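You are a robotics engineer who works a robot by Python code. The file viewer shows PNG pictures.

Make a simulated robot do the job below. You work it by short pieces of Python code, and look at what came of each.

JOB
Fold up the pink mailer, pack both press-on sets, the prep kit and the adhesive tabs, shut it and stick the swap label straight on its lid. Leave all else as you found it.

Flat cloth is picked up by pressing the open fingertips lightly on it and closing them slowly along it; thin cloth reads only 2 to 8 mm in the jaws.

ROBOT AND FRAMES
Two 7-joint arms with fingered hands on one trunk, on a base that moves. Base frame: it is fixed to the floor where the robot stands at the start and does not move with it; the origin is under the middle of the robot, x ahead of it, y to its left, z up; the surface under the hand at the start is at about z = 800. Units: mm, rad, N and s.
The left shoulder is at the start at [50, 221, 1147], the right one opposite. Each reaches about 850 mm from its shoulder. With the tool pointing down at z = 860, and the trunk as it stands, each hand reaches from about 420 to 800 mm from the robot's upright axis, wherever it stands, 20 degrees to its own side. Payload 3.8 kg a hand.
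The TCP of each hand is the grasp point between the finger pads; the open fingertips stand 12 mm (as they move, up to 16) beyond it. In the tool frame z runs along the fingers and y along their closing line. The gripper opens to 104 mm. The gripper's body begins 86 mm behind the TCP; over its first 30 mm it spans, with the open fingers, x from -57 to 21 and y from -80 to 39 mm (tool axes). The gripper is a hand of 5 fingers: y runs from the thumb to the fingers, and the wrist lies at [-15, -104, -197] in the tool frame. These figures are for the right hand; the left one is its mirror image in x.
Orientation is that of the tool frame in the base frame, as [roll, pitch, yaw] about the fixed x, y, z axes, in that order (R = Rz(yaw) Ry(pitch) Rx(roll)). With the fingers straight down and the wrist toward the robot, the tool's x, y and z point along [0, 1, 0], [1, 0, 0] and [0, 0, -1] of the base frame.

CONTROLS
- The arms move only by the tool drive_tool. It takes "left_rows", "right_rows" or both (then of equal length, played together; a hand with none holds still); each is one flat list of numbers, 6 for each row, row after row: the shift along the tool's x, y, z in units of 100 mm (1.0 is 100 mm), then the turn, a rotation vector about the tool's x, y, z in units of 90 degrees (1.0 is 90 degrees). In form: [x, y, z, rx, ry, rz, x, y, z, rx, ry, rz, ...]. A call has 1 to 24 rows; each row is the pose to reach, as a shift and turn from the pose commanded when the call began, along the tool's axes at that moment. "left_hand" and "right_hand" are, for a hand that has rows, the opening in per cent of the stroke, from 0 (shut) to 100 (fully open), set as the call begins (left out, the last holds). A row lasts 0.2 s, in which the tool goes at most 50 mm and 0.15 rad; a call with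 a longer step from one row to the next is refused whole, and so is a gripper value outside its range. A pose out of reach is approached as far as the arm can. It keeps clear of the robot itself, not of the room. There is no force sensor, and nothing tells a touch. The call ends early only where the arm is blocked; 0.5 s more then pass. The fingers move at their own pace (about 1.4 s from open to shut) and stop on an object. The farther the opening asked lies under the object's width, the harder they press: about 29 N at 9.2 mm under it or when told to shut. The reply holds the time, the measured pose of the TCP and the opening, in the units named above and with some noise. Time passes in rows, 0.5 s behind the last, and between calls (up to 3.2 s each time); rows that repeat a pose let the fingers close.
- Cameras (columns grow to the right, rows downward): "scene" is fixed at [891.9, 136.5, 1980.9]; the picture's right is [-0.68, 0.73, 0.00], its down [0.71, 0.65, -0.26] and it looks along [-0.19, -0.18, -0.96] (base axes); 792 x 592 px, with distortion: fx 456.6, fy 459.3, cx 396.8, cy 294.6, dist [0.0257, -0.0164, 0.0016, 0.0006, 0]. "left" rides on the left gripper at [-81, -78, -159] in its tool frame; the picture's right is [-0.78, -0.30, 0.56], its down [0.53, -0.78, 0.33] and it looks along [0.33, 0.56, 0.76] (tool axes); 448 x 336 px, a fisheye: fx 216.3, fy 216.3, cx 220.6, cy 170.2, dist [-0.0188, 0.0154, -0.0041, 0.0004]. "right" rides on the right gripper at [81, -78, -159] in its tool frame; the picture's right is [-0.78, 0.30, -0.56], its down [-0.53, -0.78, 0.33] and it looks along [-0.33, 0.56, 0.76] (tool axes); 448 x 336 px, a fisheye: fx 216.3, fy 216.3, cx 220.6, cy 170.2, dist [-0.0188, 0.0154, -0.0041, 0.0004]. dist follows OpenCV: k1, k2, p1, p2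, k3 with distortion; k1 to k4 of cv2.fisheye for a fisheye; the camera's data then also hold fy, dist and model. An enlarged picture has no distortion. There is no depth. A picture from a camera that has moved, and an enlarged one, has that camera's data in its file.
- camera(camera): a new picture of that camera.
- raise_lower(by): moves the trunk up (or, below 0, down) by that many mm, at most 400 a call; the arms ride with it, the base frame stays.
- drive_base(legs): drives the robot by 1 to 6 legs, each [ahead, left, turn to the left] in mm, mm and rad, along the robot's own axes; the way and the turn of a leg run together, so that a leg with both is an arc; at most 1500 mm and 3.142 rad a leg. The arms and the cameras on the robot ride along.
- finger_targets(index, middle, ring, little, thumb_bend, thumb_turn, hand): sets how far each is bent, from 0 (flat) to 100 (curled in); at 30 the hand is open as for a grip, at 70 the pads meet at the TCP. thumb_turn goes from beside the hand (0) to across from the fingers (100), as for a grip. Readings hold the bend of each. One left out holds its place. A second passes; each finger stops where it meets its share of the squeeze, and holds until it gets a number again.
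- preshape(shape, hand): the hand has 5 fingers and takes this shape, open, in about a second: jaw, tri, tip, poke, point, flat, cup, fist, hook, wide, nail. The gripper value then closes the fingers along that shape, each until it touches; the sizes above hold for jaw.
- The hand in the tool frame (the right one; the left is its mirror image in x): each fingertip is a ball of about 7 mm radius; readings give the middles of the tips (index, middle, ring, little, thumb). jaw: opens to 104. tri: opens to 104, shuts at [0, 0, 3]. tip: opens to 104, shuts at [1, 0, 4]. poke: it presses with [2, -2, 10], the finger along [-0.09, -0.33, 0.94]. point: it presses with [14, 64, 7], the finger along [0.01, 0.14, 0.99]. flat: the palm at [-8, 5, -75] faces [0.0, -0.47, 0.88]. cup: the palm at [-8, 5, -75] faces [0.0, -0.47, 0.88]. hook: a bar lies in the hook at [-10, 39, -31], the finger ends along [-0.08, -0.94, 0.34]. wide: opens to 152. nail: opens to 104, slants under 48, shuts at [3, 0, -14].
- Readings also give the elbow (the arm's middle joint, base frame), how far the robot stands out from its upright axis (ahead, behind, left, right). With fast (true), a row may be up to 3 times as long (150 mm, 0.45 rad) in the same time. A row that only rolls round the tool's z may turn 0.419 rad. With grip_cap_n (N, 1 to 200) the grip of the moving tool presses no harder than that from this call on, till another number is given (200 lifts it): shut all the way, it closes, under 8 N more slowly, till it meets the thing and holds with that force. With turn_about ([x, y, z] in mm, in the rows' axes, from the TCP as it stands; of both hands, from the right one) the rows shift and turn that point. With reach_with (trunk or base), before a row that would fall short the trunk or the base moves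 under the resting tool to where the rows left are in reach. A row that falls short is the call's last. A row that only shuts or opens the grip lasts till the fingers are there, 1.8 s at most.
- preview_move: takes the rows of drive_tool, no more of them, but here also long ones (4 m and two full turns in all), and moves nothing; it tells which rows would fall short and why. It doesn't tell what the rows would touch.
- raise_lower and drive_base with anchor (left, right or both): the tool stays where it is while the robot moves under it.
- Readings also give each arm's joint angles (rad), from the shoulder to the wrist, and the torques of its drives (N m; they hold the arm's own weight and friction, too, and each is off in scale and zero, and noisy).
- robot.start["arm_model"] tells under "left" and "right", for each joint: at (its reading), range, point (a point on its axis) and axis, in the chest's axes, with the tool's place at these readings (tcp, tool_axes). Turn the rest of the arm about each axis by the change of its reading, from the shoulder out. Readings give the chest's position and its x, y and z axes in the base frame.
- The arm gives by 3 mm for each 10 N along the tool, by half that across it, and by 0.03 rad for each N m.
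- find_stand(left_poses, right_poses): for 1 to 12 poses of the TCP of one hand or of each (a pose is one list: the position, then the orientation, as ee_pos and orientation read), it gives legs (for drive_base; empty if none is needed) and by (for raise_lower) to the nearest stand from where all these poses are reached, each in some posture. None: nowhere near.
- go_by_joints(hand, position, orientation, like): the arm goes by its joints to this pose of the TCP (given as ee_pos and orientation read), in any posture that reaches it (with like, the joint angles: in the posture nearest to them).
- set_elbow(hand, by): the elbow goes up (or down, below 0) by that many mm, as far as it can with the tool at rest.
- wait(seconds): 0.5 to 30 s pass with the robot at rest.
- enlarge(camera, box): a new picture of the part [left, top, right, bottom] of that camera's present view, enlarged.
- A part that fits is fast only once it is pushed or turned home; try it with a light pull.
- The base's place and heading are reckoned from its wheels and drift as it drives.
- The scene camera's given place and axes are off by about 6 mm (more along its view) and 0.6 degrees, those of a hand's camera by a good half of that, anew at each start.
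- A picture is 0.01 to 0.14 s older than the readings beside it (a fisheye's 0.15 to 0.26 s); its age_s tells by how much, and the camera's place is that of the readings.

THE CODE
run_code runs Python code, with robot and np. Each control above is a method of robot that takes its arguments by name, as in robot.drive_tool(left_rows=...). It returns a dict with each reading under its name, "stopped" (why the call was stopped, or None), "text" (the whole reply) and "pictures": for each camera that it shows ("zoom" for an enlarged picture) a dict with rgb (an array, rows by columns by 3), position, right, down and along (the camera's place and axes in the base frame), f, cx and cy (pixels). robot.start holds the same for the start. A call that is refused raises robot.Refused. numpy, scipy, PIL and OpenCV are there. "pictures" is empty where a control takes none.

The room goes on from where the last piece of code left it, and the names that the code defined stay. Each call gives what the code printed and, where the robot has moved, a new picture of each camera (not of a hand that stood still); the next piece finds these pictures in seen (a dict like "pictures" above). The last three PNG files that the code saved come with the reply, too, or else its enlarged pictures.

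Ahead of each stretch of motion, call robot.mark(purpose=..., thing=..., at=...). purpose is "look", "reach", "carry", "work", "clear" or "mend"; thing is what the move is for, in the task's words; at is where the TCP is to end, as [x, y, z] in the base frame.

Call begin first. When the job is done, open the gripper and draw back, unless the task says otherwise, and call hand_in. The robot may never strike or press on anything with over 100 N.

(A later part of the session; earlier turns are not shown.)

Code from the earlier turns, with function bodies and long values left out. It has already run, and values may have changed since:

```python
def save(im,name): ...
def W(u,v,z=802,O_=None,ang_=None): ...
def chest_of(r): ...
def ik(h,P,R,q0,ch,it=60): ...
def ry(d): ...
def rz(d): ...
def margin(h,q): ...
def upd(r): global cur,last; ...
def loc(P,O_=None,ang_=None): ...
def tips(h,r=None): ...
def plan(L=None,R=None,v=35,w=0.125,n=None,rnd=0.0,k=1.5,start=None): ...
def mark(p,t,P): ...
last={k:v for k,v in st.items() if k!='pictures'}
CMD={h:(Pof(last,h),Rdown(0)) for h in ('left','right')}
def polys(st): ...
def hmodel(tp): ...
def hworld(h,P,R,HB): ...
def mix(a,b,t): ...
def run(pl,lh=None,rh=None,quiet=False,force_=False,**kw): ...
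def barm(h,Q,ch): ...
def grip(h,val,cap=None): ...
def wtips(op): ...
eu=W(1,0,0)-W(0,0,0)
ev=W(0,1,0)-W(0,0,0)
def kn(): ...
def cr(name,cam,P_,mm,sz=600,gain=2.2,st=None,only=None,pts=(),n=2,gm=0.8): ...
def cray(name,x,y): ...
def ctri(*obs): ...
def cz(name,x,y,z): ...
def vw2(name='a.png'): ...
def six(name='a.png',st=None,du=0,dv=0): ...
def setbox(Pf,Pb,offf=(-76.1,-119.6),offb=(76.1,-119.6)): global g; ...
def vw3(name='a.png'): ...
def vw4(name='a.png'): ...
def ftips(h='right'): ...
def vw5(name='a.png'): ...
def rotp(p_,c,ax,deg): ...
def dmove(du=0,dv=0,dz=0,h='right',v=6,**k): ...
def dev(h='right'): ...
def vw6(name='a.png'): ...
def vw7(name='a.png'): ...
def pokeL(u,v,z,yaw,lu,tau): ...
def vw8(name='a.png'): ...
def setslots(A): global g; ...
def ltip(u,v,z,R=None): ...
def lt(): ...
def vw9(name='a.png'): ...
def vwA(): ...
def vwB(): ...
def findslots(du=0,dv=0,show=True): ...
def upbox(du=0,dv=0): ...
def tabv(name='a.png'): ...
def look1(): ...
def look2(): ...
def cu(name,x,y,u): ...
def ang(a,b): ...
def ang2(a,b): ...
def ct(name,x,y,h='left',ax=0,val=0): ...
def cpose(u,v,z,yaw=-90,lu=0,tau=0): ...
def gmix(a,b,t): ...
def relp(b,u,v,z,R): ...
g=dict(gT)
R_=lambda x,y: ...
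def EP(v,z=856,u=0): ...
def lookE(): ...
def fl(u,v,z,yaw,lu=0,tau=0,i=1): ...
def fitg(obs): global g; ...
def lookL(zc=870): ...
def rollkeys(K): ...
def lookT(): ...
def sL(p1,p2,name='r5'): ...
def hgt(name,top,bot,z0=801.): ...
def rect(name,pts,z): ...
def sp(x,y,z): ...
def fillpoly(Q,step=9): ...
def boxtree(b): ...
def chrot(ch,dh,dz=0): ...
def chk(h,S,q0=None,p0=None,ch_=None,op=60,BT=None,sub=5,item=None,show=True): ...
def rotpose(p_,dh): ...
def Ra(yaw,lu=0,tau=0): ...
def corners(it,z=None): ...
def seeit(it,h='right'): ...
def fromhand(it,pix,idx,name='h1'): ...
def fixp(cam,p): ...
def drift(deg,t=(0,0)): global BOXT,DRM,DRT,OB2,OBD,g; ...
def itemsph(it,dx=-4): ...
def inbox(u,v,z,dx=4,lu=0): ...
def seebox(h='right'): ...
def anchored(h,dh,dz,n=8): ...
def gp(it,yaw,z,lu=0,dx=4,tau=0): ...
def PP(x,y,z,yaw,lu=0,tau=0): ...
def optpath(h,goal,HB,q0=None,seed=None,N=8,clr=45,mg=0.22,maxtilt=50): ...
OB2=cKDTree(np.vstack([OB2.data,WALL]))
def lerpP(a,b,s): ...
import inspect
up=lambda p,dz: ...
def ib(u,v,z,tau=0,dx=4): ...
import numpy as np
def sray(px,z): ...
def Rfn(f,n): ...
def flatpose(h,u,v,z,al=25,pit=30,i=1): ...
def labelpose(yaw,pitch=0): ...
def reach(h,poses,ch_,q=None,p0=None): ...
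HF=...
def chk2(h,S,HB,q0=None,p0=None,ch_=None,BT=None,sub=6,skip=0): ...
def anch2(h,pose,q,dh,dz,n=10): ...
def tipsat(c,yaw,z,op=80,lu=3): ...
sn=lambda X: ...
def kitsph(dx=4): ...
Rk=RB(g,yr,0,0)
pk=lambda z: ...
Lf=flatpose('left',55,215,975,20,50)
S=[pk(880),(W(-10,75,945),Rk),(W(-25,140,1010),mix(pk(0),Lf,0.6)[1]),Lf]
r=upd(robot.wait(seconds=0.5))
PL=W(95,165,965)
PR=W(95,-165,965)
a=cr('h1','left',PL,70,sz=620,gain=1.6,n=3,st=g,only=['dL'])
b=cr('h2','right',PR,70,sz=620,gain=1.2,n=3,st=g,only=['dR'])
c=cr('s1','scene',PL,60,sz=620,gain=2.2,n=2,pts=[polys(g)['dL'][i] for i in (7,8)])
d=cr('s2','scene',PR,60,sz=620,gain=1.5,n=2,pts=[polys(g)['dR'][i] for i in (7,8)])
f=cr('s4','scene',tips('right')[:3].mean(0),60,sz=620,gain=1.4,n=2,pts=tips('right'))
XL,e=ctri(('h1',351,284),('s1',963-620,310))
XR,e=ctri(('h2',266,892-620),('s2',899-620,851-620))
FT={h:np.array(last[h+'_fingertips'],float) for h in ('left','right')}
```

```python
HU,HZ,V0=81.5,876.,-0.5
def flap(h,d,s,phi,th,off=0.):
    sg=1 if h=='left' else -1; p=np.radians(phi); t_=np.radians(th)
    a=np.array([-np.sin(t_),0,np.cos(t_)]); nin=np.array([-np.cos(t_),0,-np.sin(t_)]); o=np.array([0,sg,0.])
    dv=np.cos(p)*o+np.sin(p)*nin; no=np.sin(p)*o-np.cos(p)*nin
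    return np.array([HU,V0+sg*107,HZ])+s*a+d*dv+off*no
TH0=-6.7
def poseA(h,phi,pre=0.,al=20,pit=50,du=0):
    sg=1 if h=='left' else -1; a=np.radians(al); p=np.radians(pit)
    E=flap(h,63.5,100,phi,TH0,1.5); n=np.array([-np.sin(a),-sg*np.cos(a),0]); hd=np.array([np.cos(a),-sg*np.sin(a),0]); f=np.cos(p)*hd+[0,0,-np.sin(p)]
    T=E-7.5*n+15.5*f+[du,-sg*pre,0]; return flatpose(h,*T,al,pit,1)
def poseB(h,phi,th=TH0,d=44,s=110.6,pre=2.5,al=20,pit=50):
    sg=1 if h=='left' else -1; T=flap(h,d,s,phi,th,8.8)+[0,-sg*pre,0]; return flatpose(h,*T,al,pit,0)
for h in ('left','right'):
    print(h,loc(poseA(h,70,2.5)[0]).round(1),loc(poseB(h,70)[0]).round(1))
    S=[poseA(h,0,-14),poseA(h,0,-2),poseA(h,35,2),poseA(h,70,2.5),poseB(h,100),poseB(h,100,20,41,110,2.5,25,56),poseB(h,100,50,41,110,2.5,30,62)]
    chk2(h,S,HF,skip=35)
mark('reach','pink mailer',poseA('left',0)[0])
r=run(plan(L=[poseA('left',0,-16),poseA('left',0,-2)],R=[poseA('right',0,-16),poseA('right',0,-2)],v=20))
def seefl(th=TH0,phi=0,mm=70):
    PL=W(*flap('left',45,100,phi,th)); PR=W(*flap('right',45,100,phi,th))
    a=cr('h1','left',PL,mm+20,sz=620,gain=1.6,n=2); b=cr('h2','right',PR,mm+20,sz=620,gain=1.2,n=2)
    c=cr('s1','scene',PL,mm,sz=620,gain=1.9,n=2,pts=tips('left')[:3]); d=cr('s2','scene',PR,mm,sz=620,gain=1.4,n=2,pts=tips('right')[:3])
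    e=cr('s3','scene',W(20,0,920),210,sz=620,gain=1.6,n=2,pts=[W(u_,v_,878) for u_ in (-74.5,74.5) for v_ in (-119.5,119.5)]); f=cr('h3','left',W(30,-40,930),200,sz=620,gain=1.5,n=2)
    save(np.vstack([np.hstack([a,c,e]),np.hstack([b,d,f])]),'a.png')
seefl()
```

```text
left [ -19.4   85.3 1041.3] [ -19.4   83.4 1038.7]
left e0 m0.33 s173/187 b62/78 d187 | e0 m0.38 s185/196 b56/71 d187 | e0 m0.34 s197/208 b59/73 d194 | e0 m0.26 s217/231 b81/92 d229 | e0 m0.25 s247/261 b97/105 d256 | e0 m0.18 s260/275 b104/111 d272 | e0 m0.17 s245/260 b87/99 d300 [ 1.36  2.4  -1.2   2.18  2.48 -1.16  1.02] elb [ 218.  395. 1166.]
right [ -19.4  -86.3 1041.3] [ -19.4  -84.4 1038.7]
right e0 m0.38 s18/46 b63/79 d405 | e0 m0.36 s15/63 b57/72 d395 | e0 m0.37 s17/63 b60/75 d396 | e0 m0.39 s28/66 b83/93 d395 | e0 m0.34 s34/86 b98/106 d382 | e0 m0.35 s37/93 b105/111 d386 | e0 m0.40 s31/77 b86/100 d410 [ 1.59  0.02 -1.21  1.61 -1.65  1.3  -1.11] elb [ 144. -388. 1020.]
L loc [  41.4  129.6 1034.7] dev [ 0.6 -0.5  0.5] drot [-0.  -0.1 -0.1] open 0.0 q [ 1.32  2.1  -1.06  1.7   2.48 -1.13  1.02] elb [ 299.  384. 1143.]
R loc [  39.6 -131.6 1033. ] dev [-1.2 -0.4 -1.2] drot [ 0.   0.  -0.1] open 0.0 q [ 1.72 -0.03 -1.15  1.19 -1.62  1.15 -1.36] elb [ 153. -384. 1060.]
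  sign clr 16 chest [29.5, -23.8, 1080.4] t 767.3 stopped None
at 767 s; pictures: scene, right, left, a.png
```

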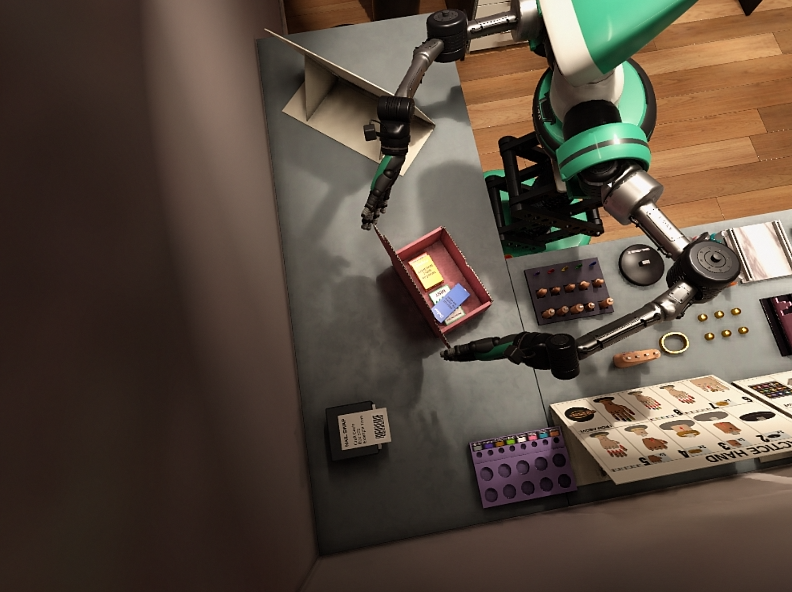

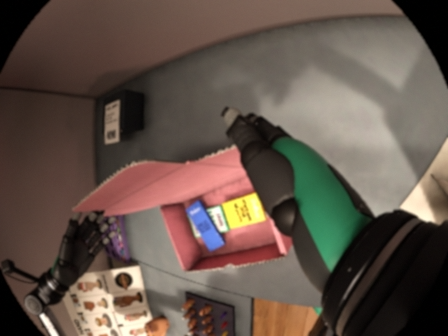

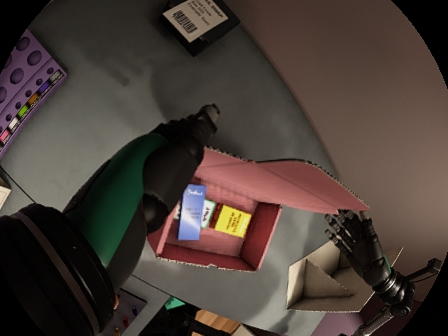

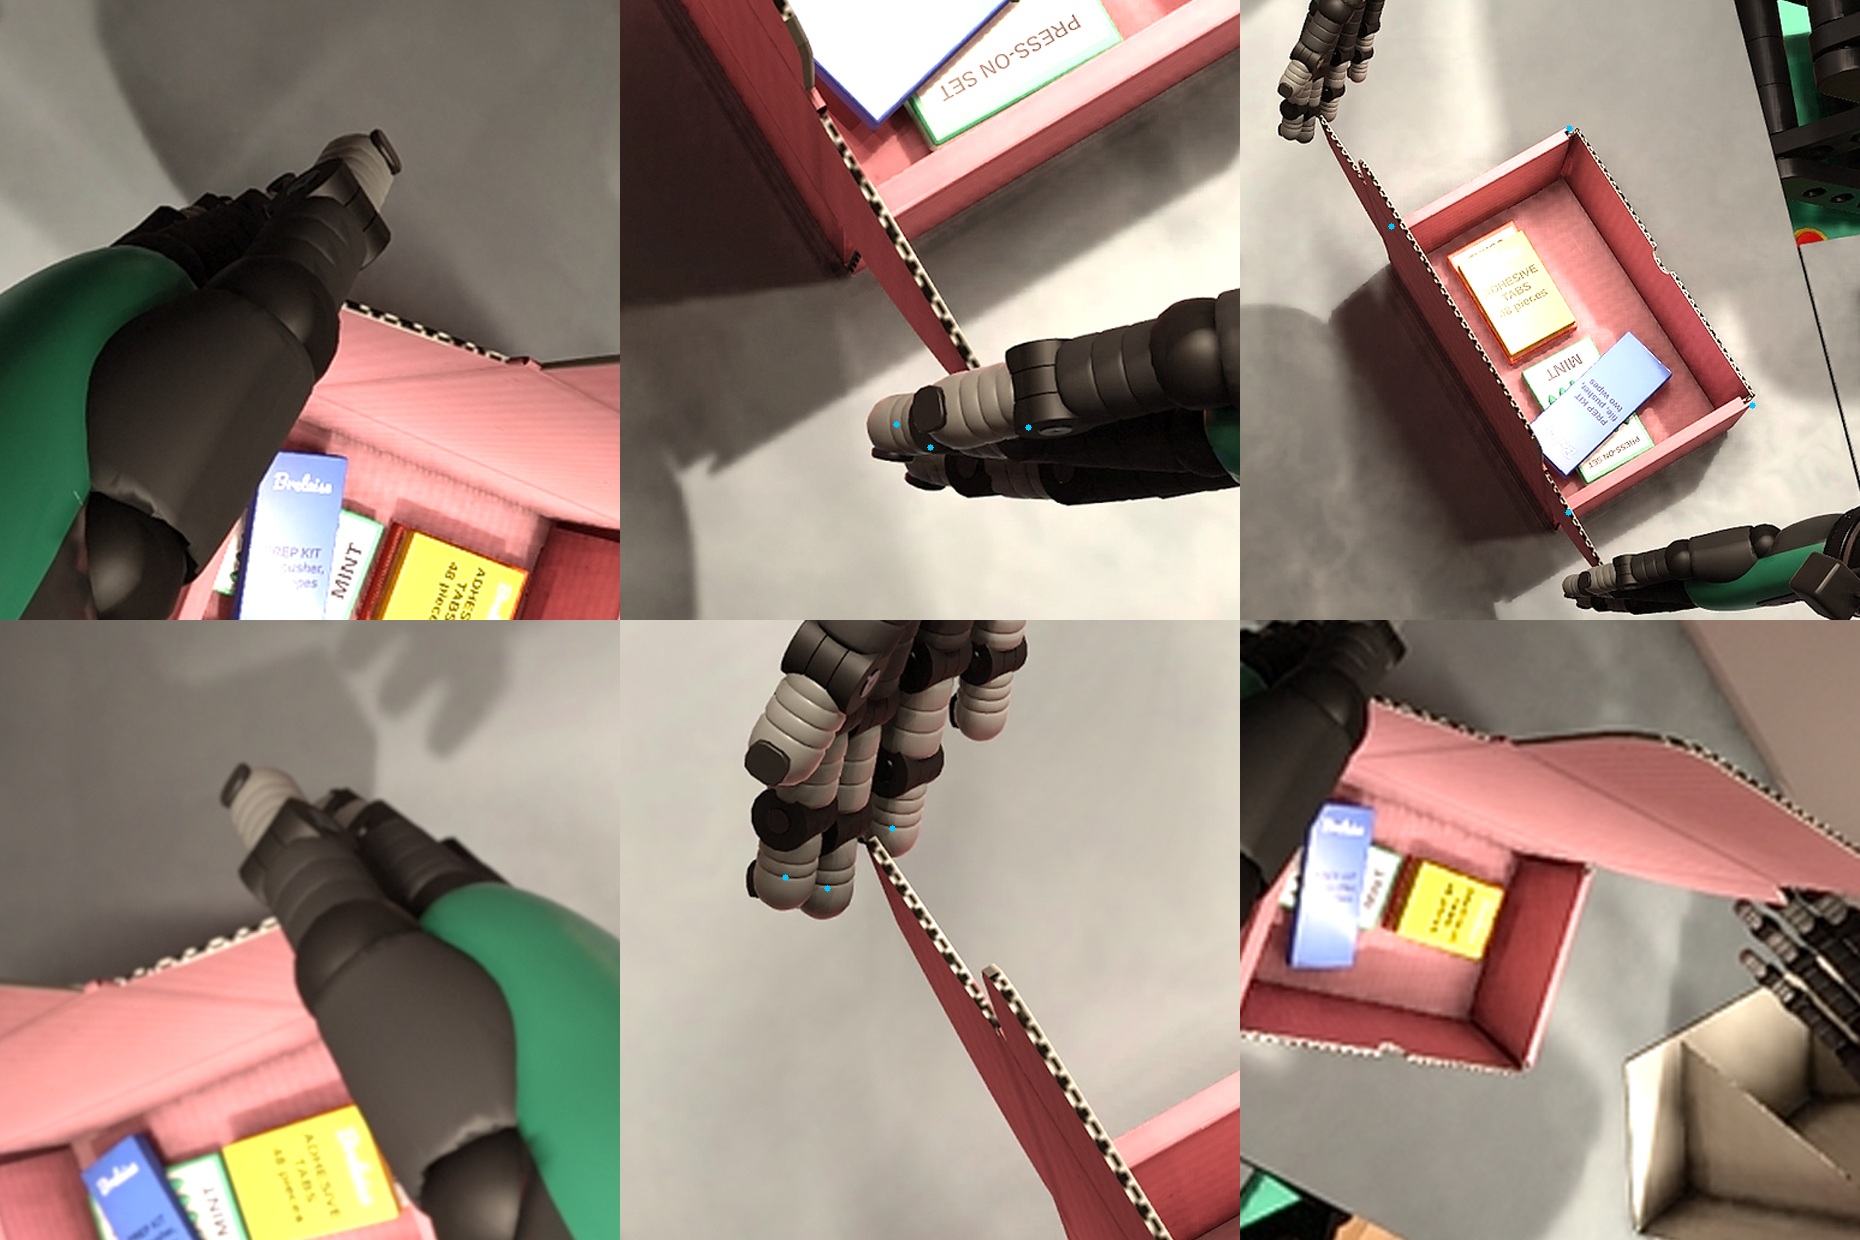

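```python
mark('work','pink mailer',poseB('left',100)[0])
ph=[(3,0.5),(8,1.5),(15,2),(25,2),(35,2.5),(45,2.5)]
r=run(plan(L=[poseA('left',*x) for x in ph],R=[poseA('right',*x) for x in ph],v=8))
seefl(phi=45)
```

```text
L loc [  -3.8  111.7 1040.3] dev [0.4 3.6 0.8] drot [ 0.8 -0.5  0.6] open 0.0 q [ 1.37  2.26 -1.09  1.91  2.5  -1.08  1.06] elb [ 255.  397. 1153.]
R loc [  -3.9 -112.2 1037.6] dev [ 0.4 -3.1 -1.9] drot [-0.6  0.3 -1. ] open 0.0 q [ 1.72  0.04 -1.18  1.43 -1.69  1.15 -1.15] elb [ 143. -395. 1061.]
  sign clr 32 chest [29.5, -23.7, 1080.4] t 769.4 stopped None
at 769 s; pictures: scene, right, left, a.png
```

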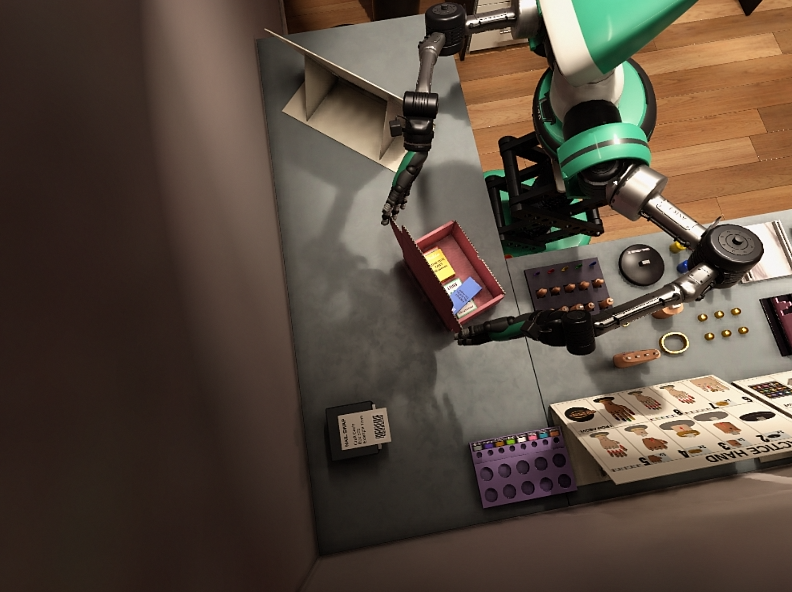

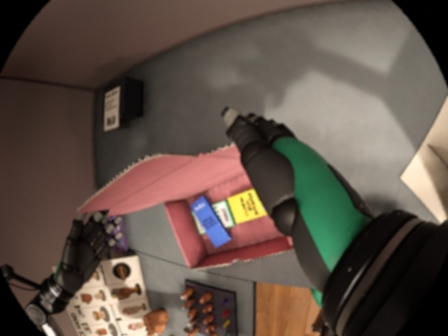

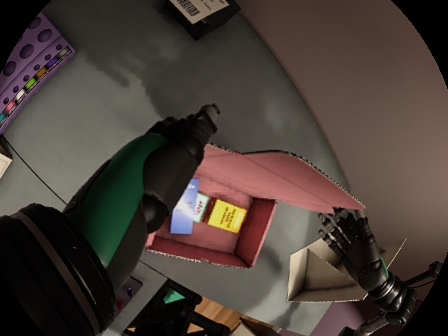

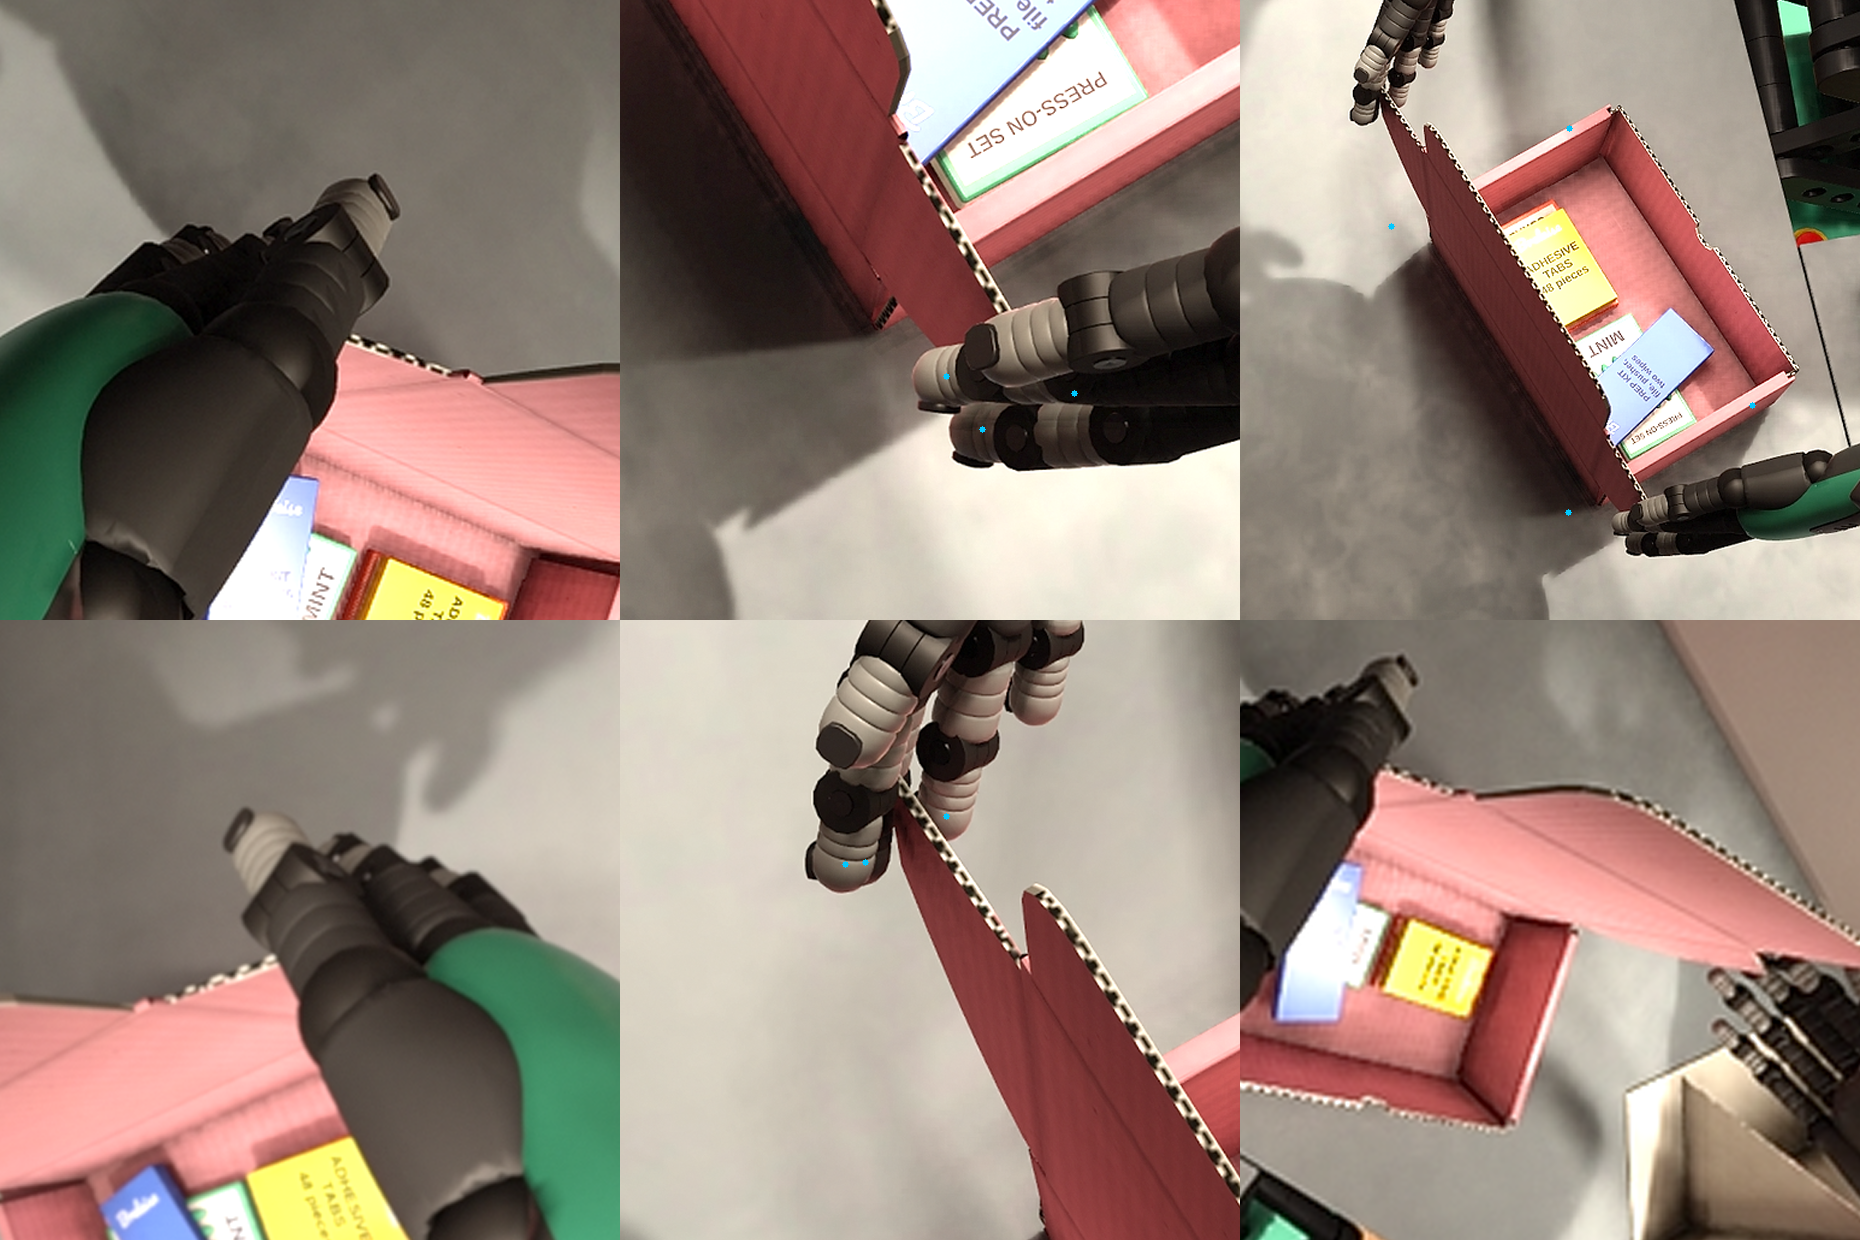

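```python
print(last['left_bend'],last['right_bend']); print(loc(tips('left')).round(1)); print(loc(tips('right')).round(1))
a=cr('s3','scene',W(0,0,920),200,sz=950,gain=1.7,n=3); b=cr('h3','left',W(10,-10,940),190,sz=950,gain=1.5,n=3)
c=cr('h4','right',W(10,20,940),190,sz=950,gain=1.15,n=3)
save(np.hstack([a,b]),'a.png'); save(c,'b.png')
```

```text
[1.0, 0.0, 0.0, 1.0, 71.0, 0.0] [0.0, 0.0, 0.0, 0.0, 32.0, 0.0]
[[  69.2  154.1  992.1]
 [  64.   166.4  969.7]
 [  40.1  169.4  962.9]
 [   8.9  179.   967.7]
 [  65.   159.4 1046.3]]
[[  71.9 -158.7  988.9]
 [  63.  -166.4  964.9]
 [  40.1 -169.   959.5]
 [   8.1 -179.7  964.5]
 [  63.4 -160.6 1041.9]]
at 769 s; pictures: a.png, b.png
```

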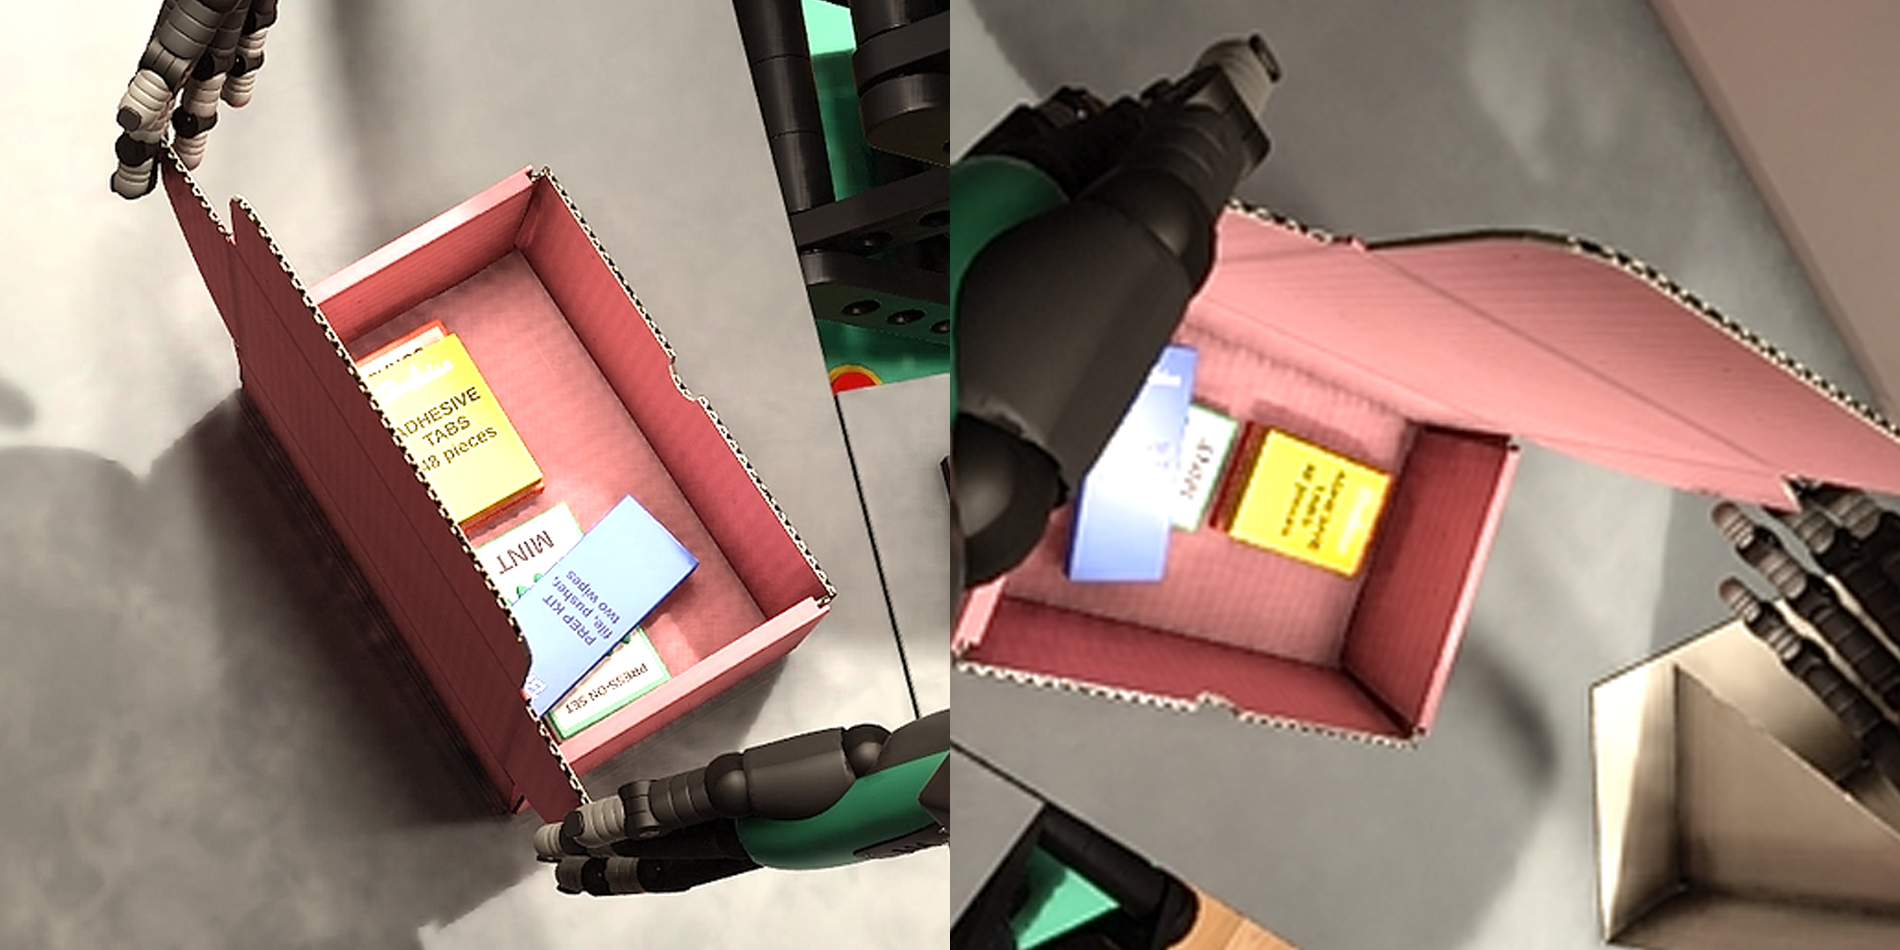

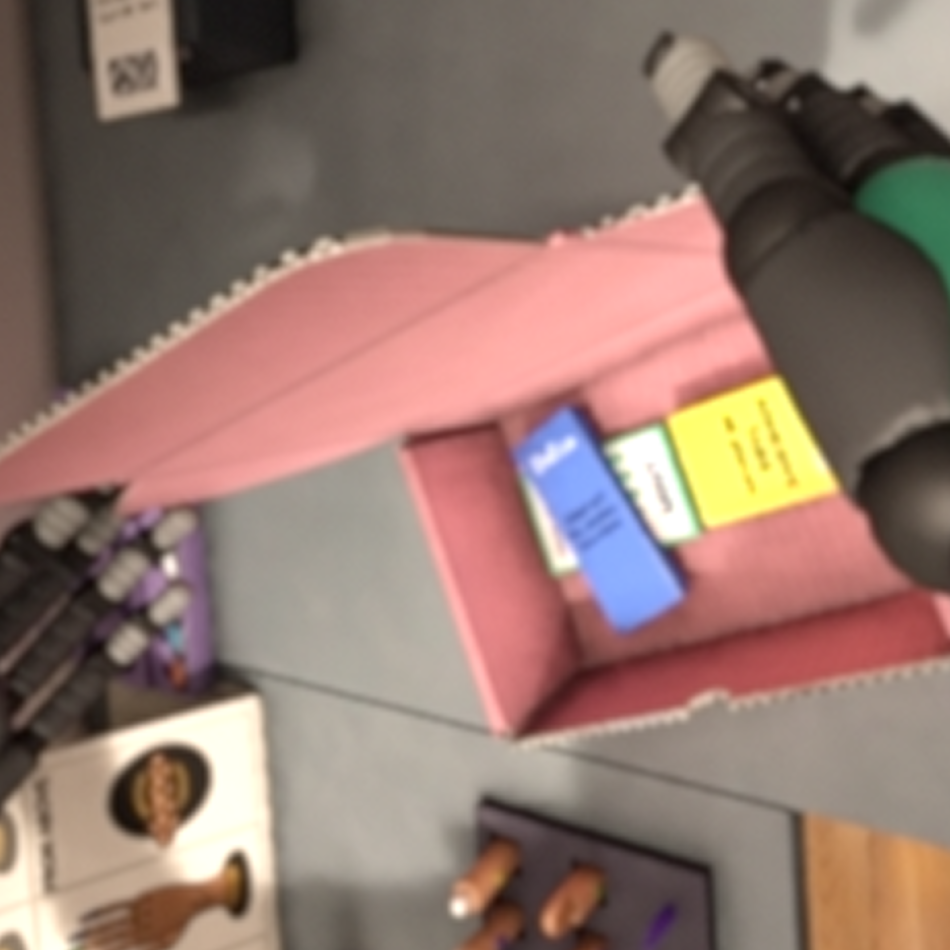

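```python
for nm,obs in (('lid corner L',[('s3',526,700),('h3',1358-950,243)]),('lid corner R',[('s3',231,238),('h3',1800-950,482)]),('flap R top',[('s3',167,143),('h3',1790-950,510)]),
   ('ridge FR',[('s3',529,167),('h3',1425-950,727)]),('notchL',[('s3',700,400),('h3',1195-950,705)]),('notchR',[('s3',673,357),('h3',1236-950,712)]),('ridge FL',[('s3',831,611),('h3',955-950,648)])):
    X,e=ctri(*obs); print(nm,loc(X).round(1),e)
print('B top R',loc(cz('s3',238,345,876)).round(1),'B bottom R',loc(cz('s3',243,388,803)).round(1),'B bottom L',loc(cz('s3',508,812,803)).round(1),'B top L',loc(cz('s3',521,795,876)).round(1))
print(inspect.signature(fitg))
```

```text
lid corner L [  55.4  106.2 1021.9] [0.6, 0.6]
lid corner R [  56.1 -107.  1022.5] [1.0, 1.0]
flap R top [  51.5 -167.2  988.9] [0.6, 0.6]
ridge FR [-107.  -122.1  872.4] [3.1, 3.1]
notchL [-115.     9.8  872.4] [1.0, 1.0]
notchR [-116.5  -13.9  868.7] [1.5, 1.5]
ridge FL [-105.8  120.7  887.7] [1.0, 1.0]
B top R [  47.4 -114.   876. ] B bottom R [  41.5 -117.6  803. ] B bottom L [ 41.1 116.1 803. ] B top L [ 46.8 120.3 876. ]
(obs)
at 769 s; pictures: none, as the robot has not moved
```

```python
def sidepose(h,P,be=45,pit=30,roll=0):
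    sg=1 if h=='left' else -1; b=np.radians(be); p=np.radians(pit)
    zh=np.sin(b)*eu-sg*np.cos(b)*ev; y=np.cos(b)*eu+sg*np.sin(b)*ev; z=np.cos(p)*zh+[0,0,-np.sin(p)]
    R=np.c_[np.cross(y,z),y,z]@rz(roll*sg); return (W(*P),R)
HJ=hmodel(wtips(10))
for du,dv in ((-33,0),(30,0),(70,-15)):
  for pit in (25,40):
    print('du',du,dv,'pit',pit)
    for h in ('left','right'):
        o=np.array([du,dv,0]); sg=1 if h=='left' else -1
        S=[sidepose(h,flap(h,85,100,0,TH0)+o,45,pit),sidepose(h,flap(h,48,100,0,TH0)+o,45,pit),sidepose(h,flap(h,48,100,50,TH0)+o,50,pit),sidepose(h,flap(h,48,100,105,TH0)+o,55,pit),sidepose(h,flap(h,48,100,105,42)+o,50,pit+10)]
        p0=CMD[h]; chk2(h,[(S[0][0],S[0][1])]+S[1:],HJ,skip=35)
```

```text
du -33 0 pit 25
left e0 m0.12 s186/191 b81/94 d221 | e0 m0.10 s191/197 b63/80 d221 | e0 m0.00 s221/225 b68/85 d229 | e34 m0.00 s240/241 b79/98 d265 | e60 m0.00 s210/253 b56/70 d289 [ 0.66  2.57 -1.36  2.51  2.29  0.57  0.95] elb [ 259.  313. 1283.]
right e0 m0.01 s21/42 b83/96 d423 | e0 m0.00 s24/66 b65/82 d403 | e0 m0.00 s34/103 b69/86 d405 | e0 m0.00 s49/138 b87/96 d393 | e0 m0.01 s53/183 b51/72 d398 [ 1.7  -0.11 -1.66  1.87 -2.79  1.58 -0.34] elb [ 168. -356. 1038.]
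du -33 0 pit 40
left e0 m0.00 s202/202 b78/94 d222 | e3 m0.00 s207/207 b57/75 d222 | e35 m0.00 s230/236 b60/79 d231 | e59 m0.00 s235/253 b78/107 d267 | e69 m0.00 s222/267 b49/84 d289 [ 0.65  2.57 -1.19  2.51  2.86  0.41  0.39] elb [ 263.  308. 1286.]
right e0 m0.36 s29/57 b80/96 d423 | e0 m0.35 s33/69 b60/77 d403 | e0 m0.33 s44/106 b65/81 d404 | e0 m0.16 s60/144 b95/108 d392 | e0 m0.17 s66/188 b64/86 d397 [ 1.83 -0.2  -1.61  1.74 -2.46  1.62 -0.52] elb [ 180. -336. 1077.]
du 30 0 pit 25
left e0 m0.26 s182/188 b48/75 d165 | e0 m0.20 s187/193 b15/43 d165 | e0 m0.04 s220/226 b16/43 d173 | e10 m0.00 s253/257 b35/54 d208 | e18 m0.00 s246/253 b45/60 d232 [ 0.42  2.57 -1.03  2.51  2.71  0.68  0.82] elb [ 303.  270. 1301.]
right e0 m0.06 s-11/40 b50/76 d397 | e0 m0.04 s-10/70 b17/44 d367 | e0 m0.00 s9/101 b18/44 d368 | e0 m0.00 s28/137 b37/56 d348 | e0 m0.01 s38/186 b44/60 d353 [ 1.69 -0.15 -1.64  1.64 -2.79  1.42 -0.43] elb [ 173. -346. 1036.]
du 30 0 pit 40
left e0 m0.00 s221/220 b45/72 d167 | e0 m0.00 s227/226 b14/44 d167 | e18 m0.00 s251/259 b15/44 d175 | e52 m0.00 s254/267 b26/54 d210 | e51 m0.00 s241/267 b40/64 d234 [ 0.46  2.57 -1.03  2.51  2.86  0.56  0.54] elb [ 296.  277. 1300.]
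right e0 m0.37 s-2/60 b46/73 d398 | e0 m0.26 s-0/76 b15/45 d367 | e0 m0.25 s21/109 b16/45 d368 | e0 m0.07 s40/143 b35/56 d348 | e0 m0.09 s53/193 b52/64 d353 [ 1.82 -0.25 -1.62  1.5  -2.46  1.47 -0.64] elb [ 186. -322. 1076.]
du 70 -15 pit 25
left e0 m0.27 s195/199 b26/51 d130 | e0 m0.20 s201/205 b-7/19 d130 | e0 m0.02 s232/238 b-16/15 d141 | e18 m0.00 s270/277 b-6/15 d178 | e15 m0.00 s272/274 b14/31 d204 [ 0.27  2.57 -0.84  2.48  2.86  0.73  0.82] elb [ 330.  243. 1305.]
right e0 m0.10 s-31/40 b48/75 d393 | e0 m0.08 s-30/76 b23/46 d361 | e0 m0.00 s-8/100 b11/42 d361 | e0 m0.00 s14/125 b4/26 d334 | e0 m0.01 s25/170 b16/32 d338 [ 1.67 -0.15 -1.61  1.52 -2.78  1.31 -0.51] elb [ 173. -346. 1033.]
du 70 -15 pit 40
left e0 m0.33 s222/233 b28/53 d134 | e0 m0.42 s252/239 b0/24 d135 | e0 m0.36 s281/272 b-7/22 d146 | e0 m0.25 s270/295 b0/22 d181 | e0 m0.07 s275/288 b12/27 d206 [ 0.94  2.2  -0.97  2.44  0.7  -0.82  2.55] elb [ 305.  362. 1198.]
right e0 m0.29 s-18/61 b49/76 d393 | e0 m0.19 s-14/84 b24/48 d361 | e0 m0.19 s5/110 b12/43 d361 | e0 m0.03 s28/133 b7/30 d334 | e0 m0.06 s40/176 b13/32 d338 [ 1.82 -0.26 -1.61  1.36 -2.45  1.37 -0.72] elb [ 187. -320. 1074.]
at 769 s; pictures: none, as the robot has not moved
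```

```python
def chestat(hd,z):
    o=36-(z-1083)*46/142; p=max(0,13.3-(z-1083)*9.3/142); Rm=rz(np.degrees(hd))
    return (Rm@[o,0,z]+[0,0,0],Rm@ry(p))
c0=chest_of(last); c1=chestat(-0.72,1081); print(c0[0],c1[0]); print(np.round(c0[1]-c1[1],3))
def trail(h,S,q,ch_,HB,skip=35):
    q,e=ik(h,*S[0],np.array(q,float),ch_,it=150); pv=S[0]; em=e*300; mg=margin(h,q); sc=999
    for p_ in S:
        for t_ in (0.33,0.66,1):
            pp_=mix(pv,p_,t_); q,e=ik(h,*pp_,q,ch_); em=max(em,e*300); mg=min(mg,margin(h,q))
            B,rr,pts=barm(h,q[None],ch_); H=hworld(h,*pp_,HB); sc=min(sc,(OB2.query(B[0])[0]-rr).min(),(OB2.query(H[:,:3])[0]-H[:,3]).min())
        pv=p_
    return em,mg,sc,q
o=np.array([-33,0,0])
for hd in (-0.45,-0.3,-0.15):
  for zc in (1150,1225):
    for pit,b0,b1 in ((30,45,50),(40,42,45)):
        out=[]
        for h,q0 in (('left',[1.3,1.5,-1.3,2.0,2.2,-0.7,0.6]),('right',[1.3,0.5,-1.3,2.0,-2.2,0.9,-0.8])):
            S=[sidepose(h,flap(h,85,100,0,TH0)+o,b0,pit),sidepose(h,flap(h,48,100,0,TH0)+o,b0,pit),sidepose(h,flap(h,48,100,50,TH0)+o,b1,pit),sidepose(h,flap(h,48,100,105,TH0)+o,b1,pit),sidepose(h,flap(h,48,100,105,42)+o+[30,0,0],b1,pit+5)]
            em,mg,sc,q=trail(h,S,q0,chestat(hd,zc),HJ); out.append('%s e%.0f m%.2f s%.0f %s'%(h[0],em,mg,sc,q.round(1)))
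        print(hd,zc,pit,' || '.join(out))
```

```text
[  29.5  -23.7 1080.4] [  27.55  -24.17 1081.  ]
[[ 0.  0. -0.]
 [-0. -0.  0.]
 [ 0. -0.  0.]]
-0.45 1150 30 l e0 m0.09 s191 [ 1.6  1.7 -2.   2.4 -0.  -0.9  2.8] || r e0 m0.00 s22 [ 1.6  0.1 -1.8  1.8 -2.8  1.5 -0.2]
-0.45 1150 40 l e0 m0.11 s201 [ 1.2  1.7 -1.4  2.4  0.3 -0.8  2.5] || r e0 m0.00 s17 [ 1.4  0.2 -1.6  1.8 -2.9  1.5 -0.6]
-0.45 1225 30 l e13 m0.00 s191 [ 2.   1.5 -2.6  2.2 -0.2 -0.9  3. ] || r e0 m0.01 s49 [ 1.9 -0.3 -2.4  1.6 -2.5  1.2  0.4]
-0.45 1225 40 l e0 m0.31 s201 [ 1.1  1.5 -1.6  2.2  0.  -0.8  2.7] || r e0 m0.00 s30 [ 1.4  0.1 -1.8  1.6 -2.9  1.3 -0.4]
-0.3 1150 30 l e0 m0.19 s191 [ 1.1  1.5 -1.4  2.3  0.1 -0.9  2.7] || r e0 m0.00 s16 [ 1.7  0.3 -1.9  2.  -2.8  1.6 -0. ]
-0.3 1150 40 l e0 m0.21 s201 [ 1.2  1.5 -1.4  2.3  0.4 -0.9  2.4] || r e0 m0.00 s10 [ 1.4  0.4 -1.6  2.  -2.9  1.6 -0.5]
-0.3 1225 30 l e0 m0.24 s191 [ 0.6  1.3 -1.1  2.1 -0.2 -0.8  2.8] || r e1 m0.00 s50 [ 1.9 -0.1 -2.4  1.8 -2.6  1.3  0.5]
-0.3 1225 40 l e0 m0.42 s201 [ 0.9  1.3 -1.4  2.1  0.1 -0.8  2.5] || r e0 m0.00 s26 [ 1.4  0.3 -1.8  1.8 -2.9  1.4 -0.3]
-0.15 1150 30 l e0 m0.30 s191 [ 1.1  1.2 -1.3  2.2  0.1 -0.9  2.5] || r e0 m0.00 s15 [ 1.8  0.4 -2.   2.1 -2.7  1.6  0.1]
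-0.15 1150 40 l e0 m0.33 s201 [ 1.3  1.2 -1.4  2.2  0.4 -0.9  2.2] || r e0 m0.00 s-1 [ 1.4  0.5 -1.6  2.1 -2.9  1.7 -0.5]
-0.15 1225 30 l e0 m0.52 s191 [ 0.6  1.  -1.   2.  -0.1 -0.8  2.5] || r e8 m0.00 s55 [ 1.9  0.1 -2.4  1.9 -2.6  1.4  0.5]
-0.15 1225 40 l e0 m0.53 s201 [ 1.   1.1 -1.3  2.   0.2 -0.8  2.3] || r e0 m0.00 s26 [ 1.4  0.5 -1.9  1.9 -2.8  1.5 -0.2]
at 769 s; pictures: none, as the robot has not moved
```

```python
def mv2(du,din,dz):
    return [(CMD[h][0]+du*eu-sg*din*ev+[0,0,dz],CMD[h][1]) for h,sg in (('left',1),('right',-1))]
a1,b1=mv2(0,2,-9); a2,b2=mv2(-14,5,-13)
r=run(plan(L=[a1,a2],R=[b1,b2],v=5))
print(loc(tips('left'))[:3].round(1)); print(loc(tips('right'))[:3].round(1))
def seetop(u0=-30):
    a=cr('s3','scene',W(u0+30,0,930),205,sz=950,gain=1.7,n=2); b=cr('h3','left',W(u0+40,-10,940),190,sz=950,gain=1.5,n=2); save(np.hstack([a,b]),'a.png')
seetop()
```

```text
L loc [ -19.3  108.9 1030. ] dev [-1.1  5.8  3.5] drot [ 1.5 -1.2  1.1] open 0.0 q [ 1.39  2.31 -1.13  1.98  2.48 -1.04  1.05] elb [ 240.  396. 1159.]
R loc [ -17.1 -110.9 1029.5] dev [ 1.2 -6.8  3. ] drot [-1.2  0.2 -1.4] open 0.0 q [ 1.71  0.07 -1.2   1.51 -1.72  1.14 -1.09] elb [ 135. -404. 1055.]
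  sign clr 34 chest [26.1, -24.6, 1082.0] t 771.3 stopped None
[[ 53.9 152.2 983.3]
 [ 45.5 156.1 962.3]
 [ 24.1 168.3 952.7]]
[[  58.5 -158.5  981.6]
 [  47.8 -159.4  959.9]
 [  23.6 -166.7  951.4]]
at 771 s; pictures: scene, right, left, a.png
```

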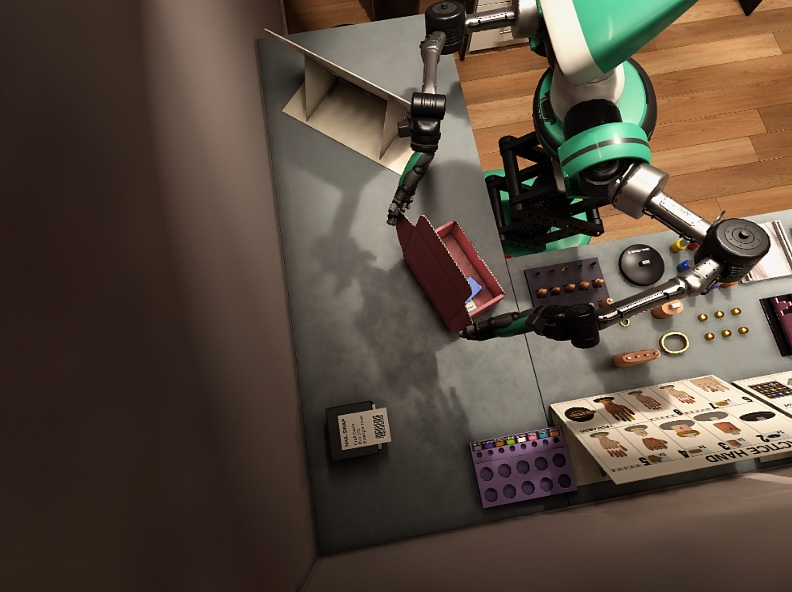

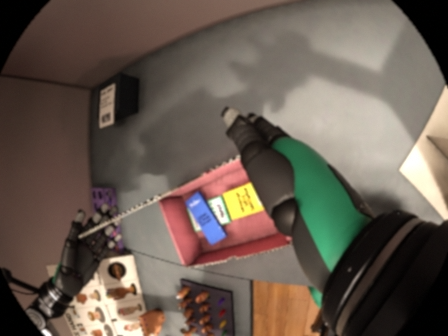

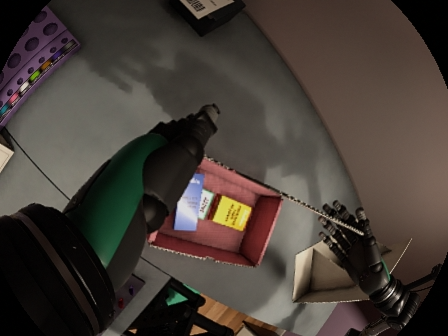

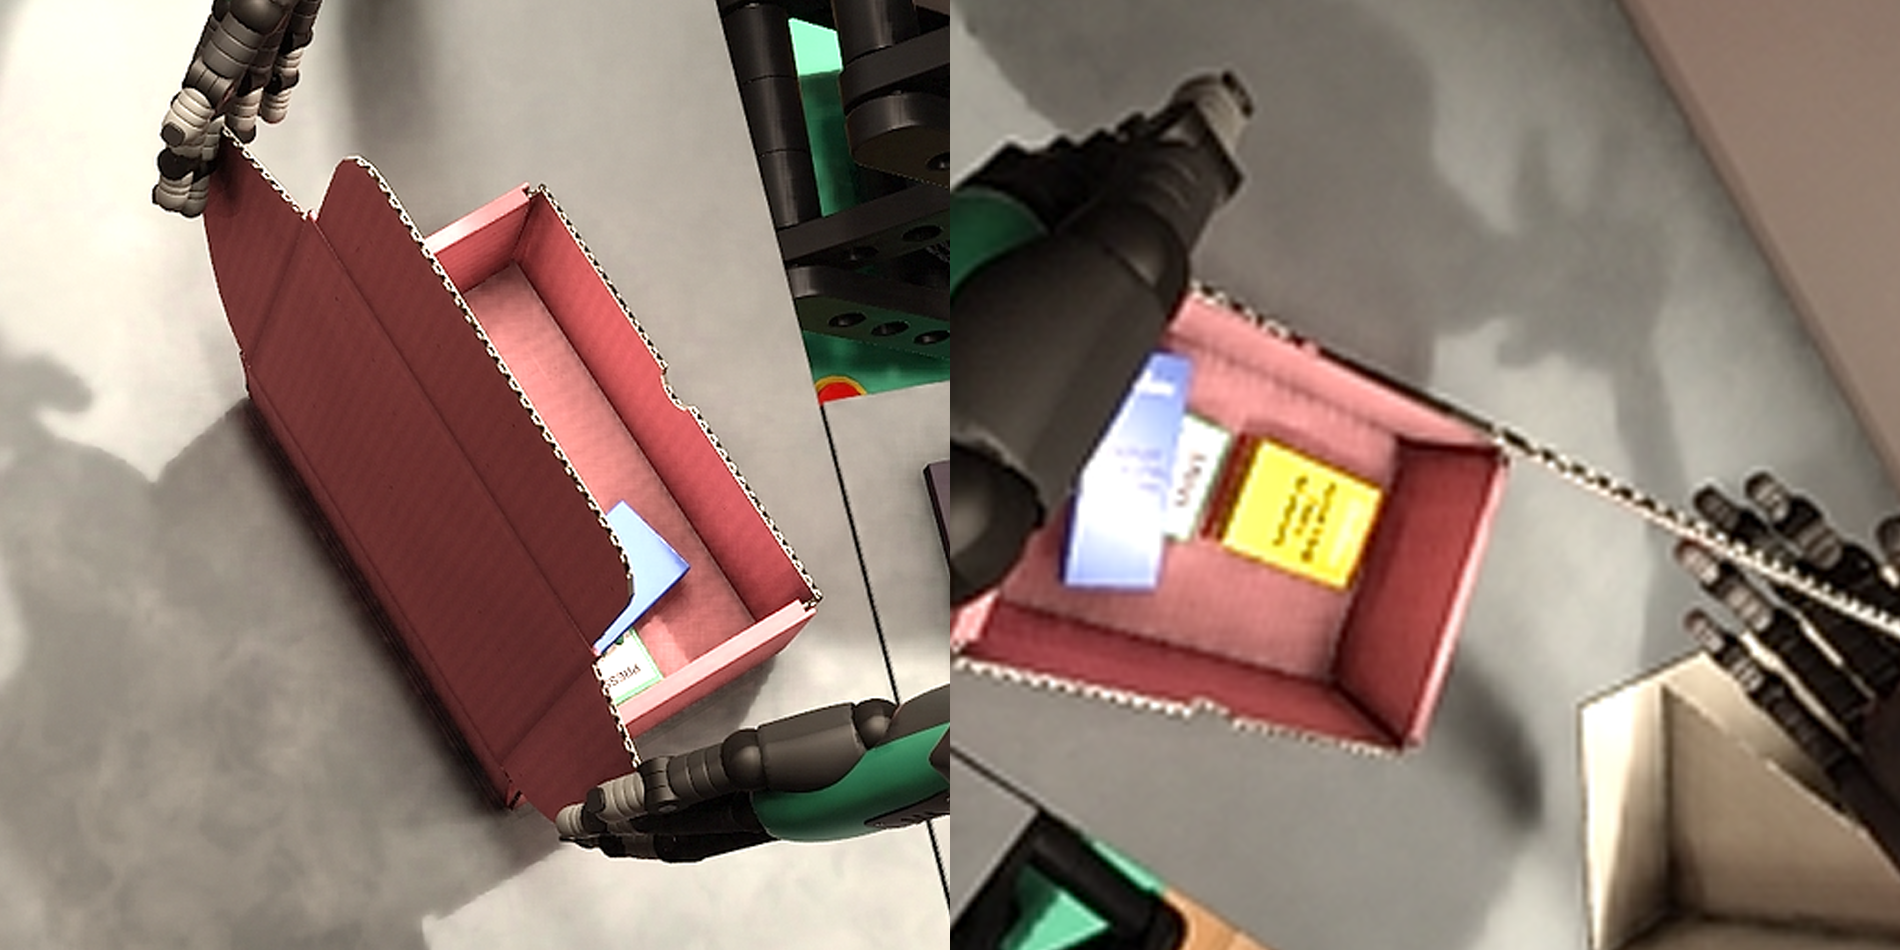

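```python
for nm,obs in (('lid corner L',[('s3',595,657),('h3',1312-950,348)]),):
    X,e=ctri(*obs); print(nm,loc(X).round(1),e)
def onlid(name,x,y,s,hu=47.3):
    o,d=cray(name,x,y); o=loc(o); d=loc(cray(name,x,y)[0]+d*100)-o
    f=lambda t_:np.hypot(o[0]+d[0]*t_-hu,o[2]+d[2]*t_-876)-s
    ts=np.linspace(7,12,2001); v=np.array([f(t_) for t_ in ts]); i=np.where(np.diff(np.sign(v))!=0)[0][0]; X=o+d*ts[i]
    return X.round(1),round(np.degrees(np.arctan2(hu-X[0],X[2]-876)),1)
print('L',onlid('s3',595,657,145),'R',onlid('s3',313,213,145),'flapR',onlid('s3',226,131,115.5))
print('B top R',loc(cz('s3',243,355,876)).round(1),'B bottom R',loc(cz('s3',250,398,803)).round(1),'B bottom L',loc(cz('s3',505,808,803)).round(1))
print(last['left_joint torques'],last['right_joint torques'])
a=cr('s1','scene',W(25,150,975),60,sz=700,gain=2.0,n=2); b=cr('s2','scene',W(25,-150,975),60,sz=700,gain=1.7,n=2)
c=cr('h1','left',W(25,-160,975),60,sz=700,gain=2.0,n=3); d=cr('h2','right',W(25,160,975),60,sz=700,gain=1.6,n=3)
save(np.vstack([np.hstack([a,b]),np.hstack([d,c])]),'a.png')
```

```text
lid corner L [  20.9  105.3 1017.3] [0.9, 0.9]
L (array([  21.9,  106.1, 1018.8]), np.float64(10.1)) R (array([  20.8, -107.3, 1018.7]), np.float64(10.5)) flapR (array([  25.6, -168.2,  989.4]), np.float64(10.8))
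B top R [  47.2 -114.7  876. ] B bottom R [  40.7 -117.2  803. ] B bottom L [ 40.9 116.1 803. ]
[-1.22, 0.38, 7.97, 2.31, 2.92, -0.47, -0.3] [12.68, -8.63, 5.44, 4.33, 1.26, -2.02, -0.17]
at 771 s; pictures: a.png
```

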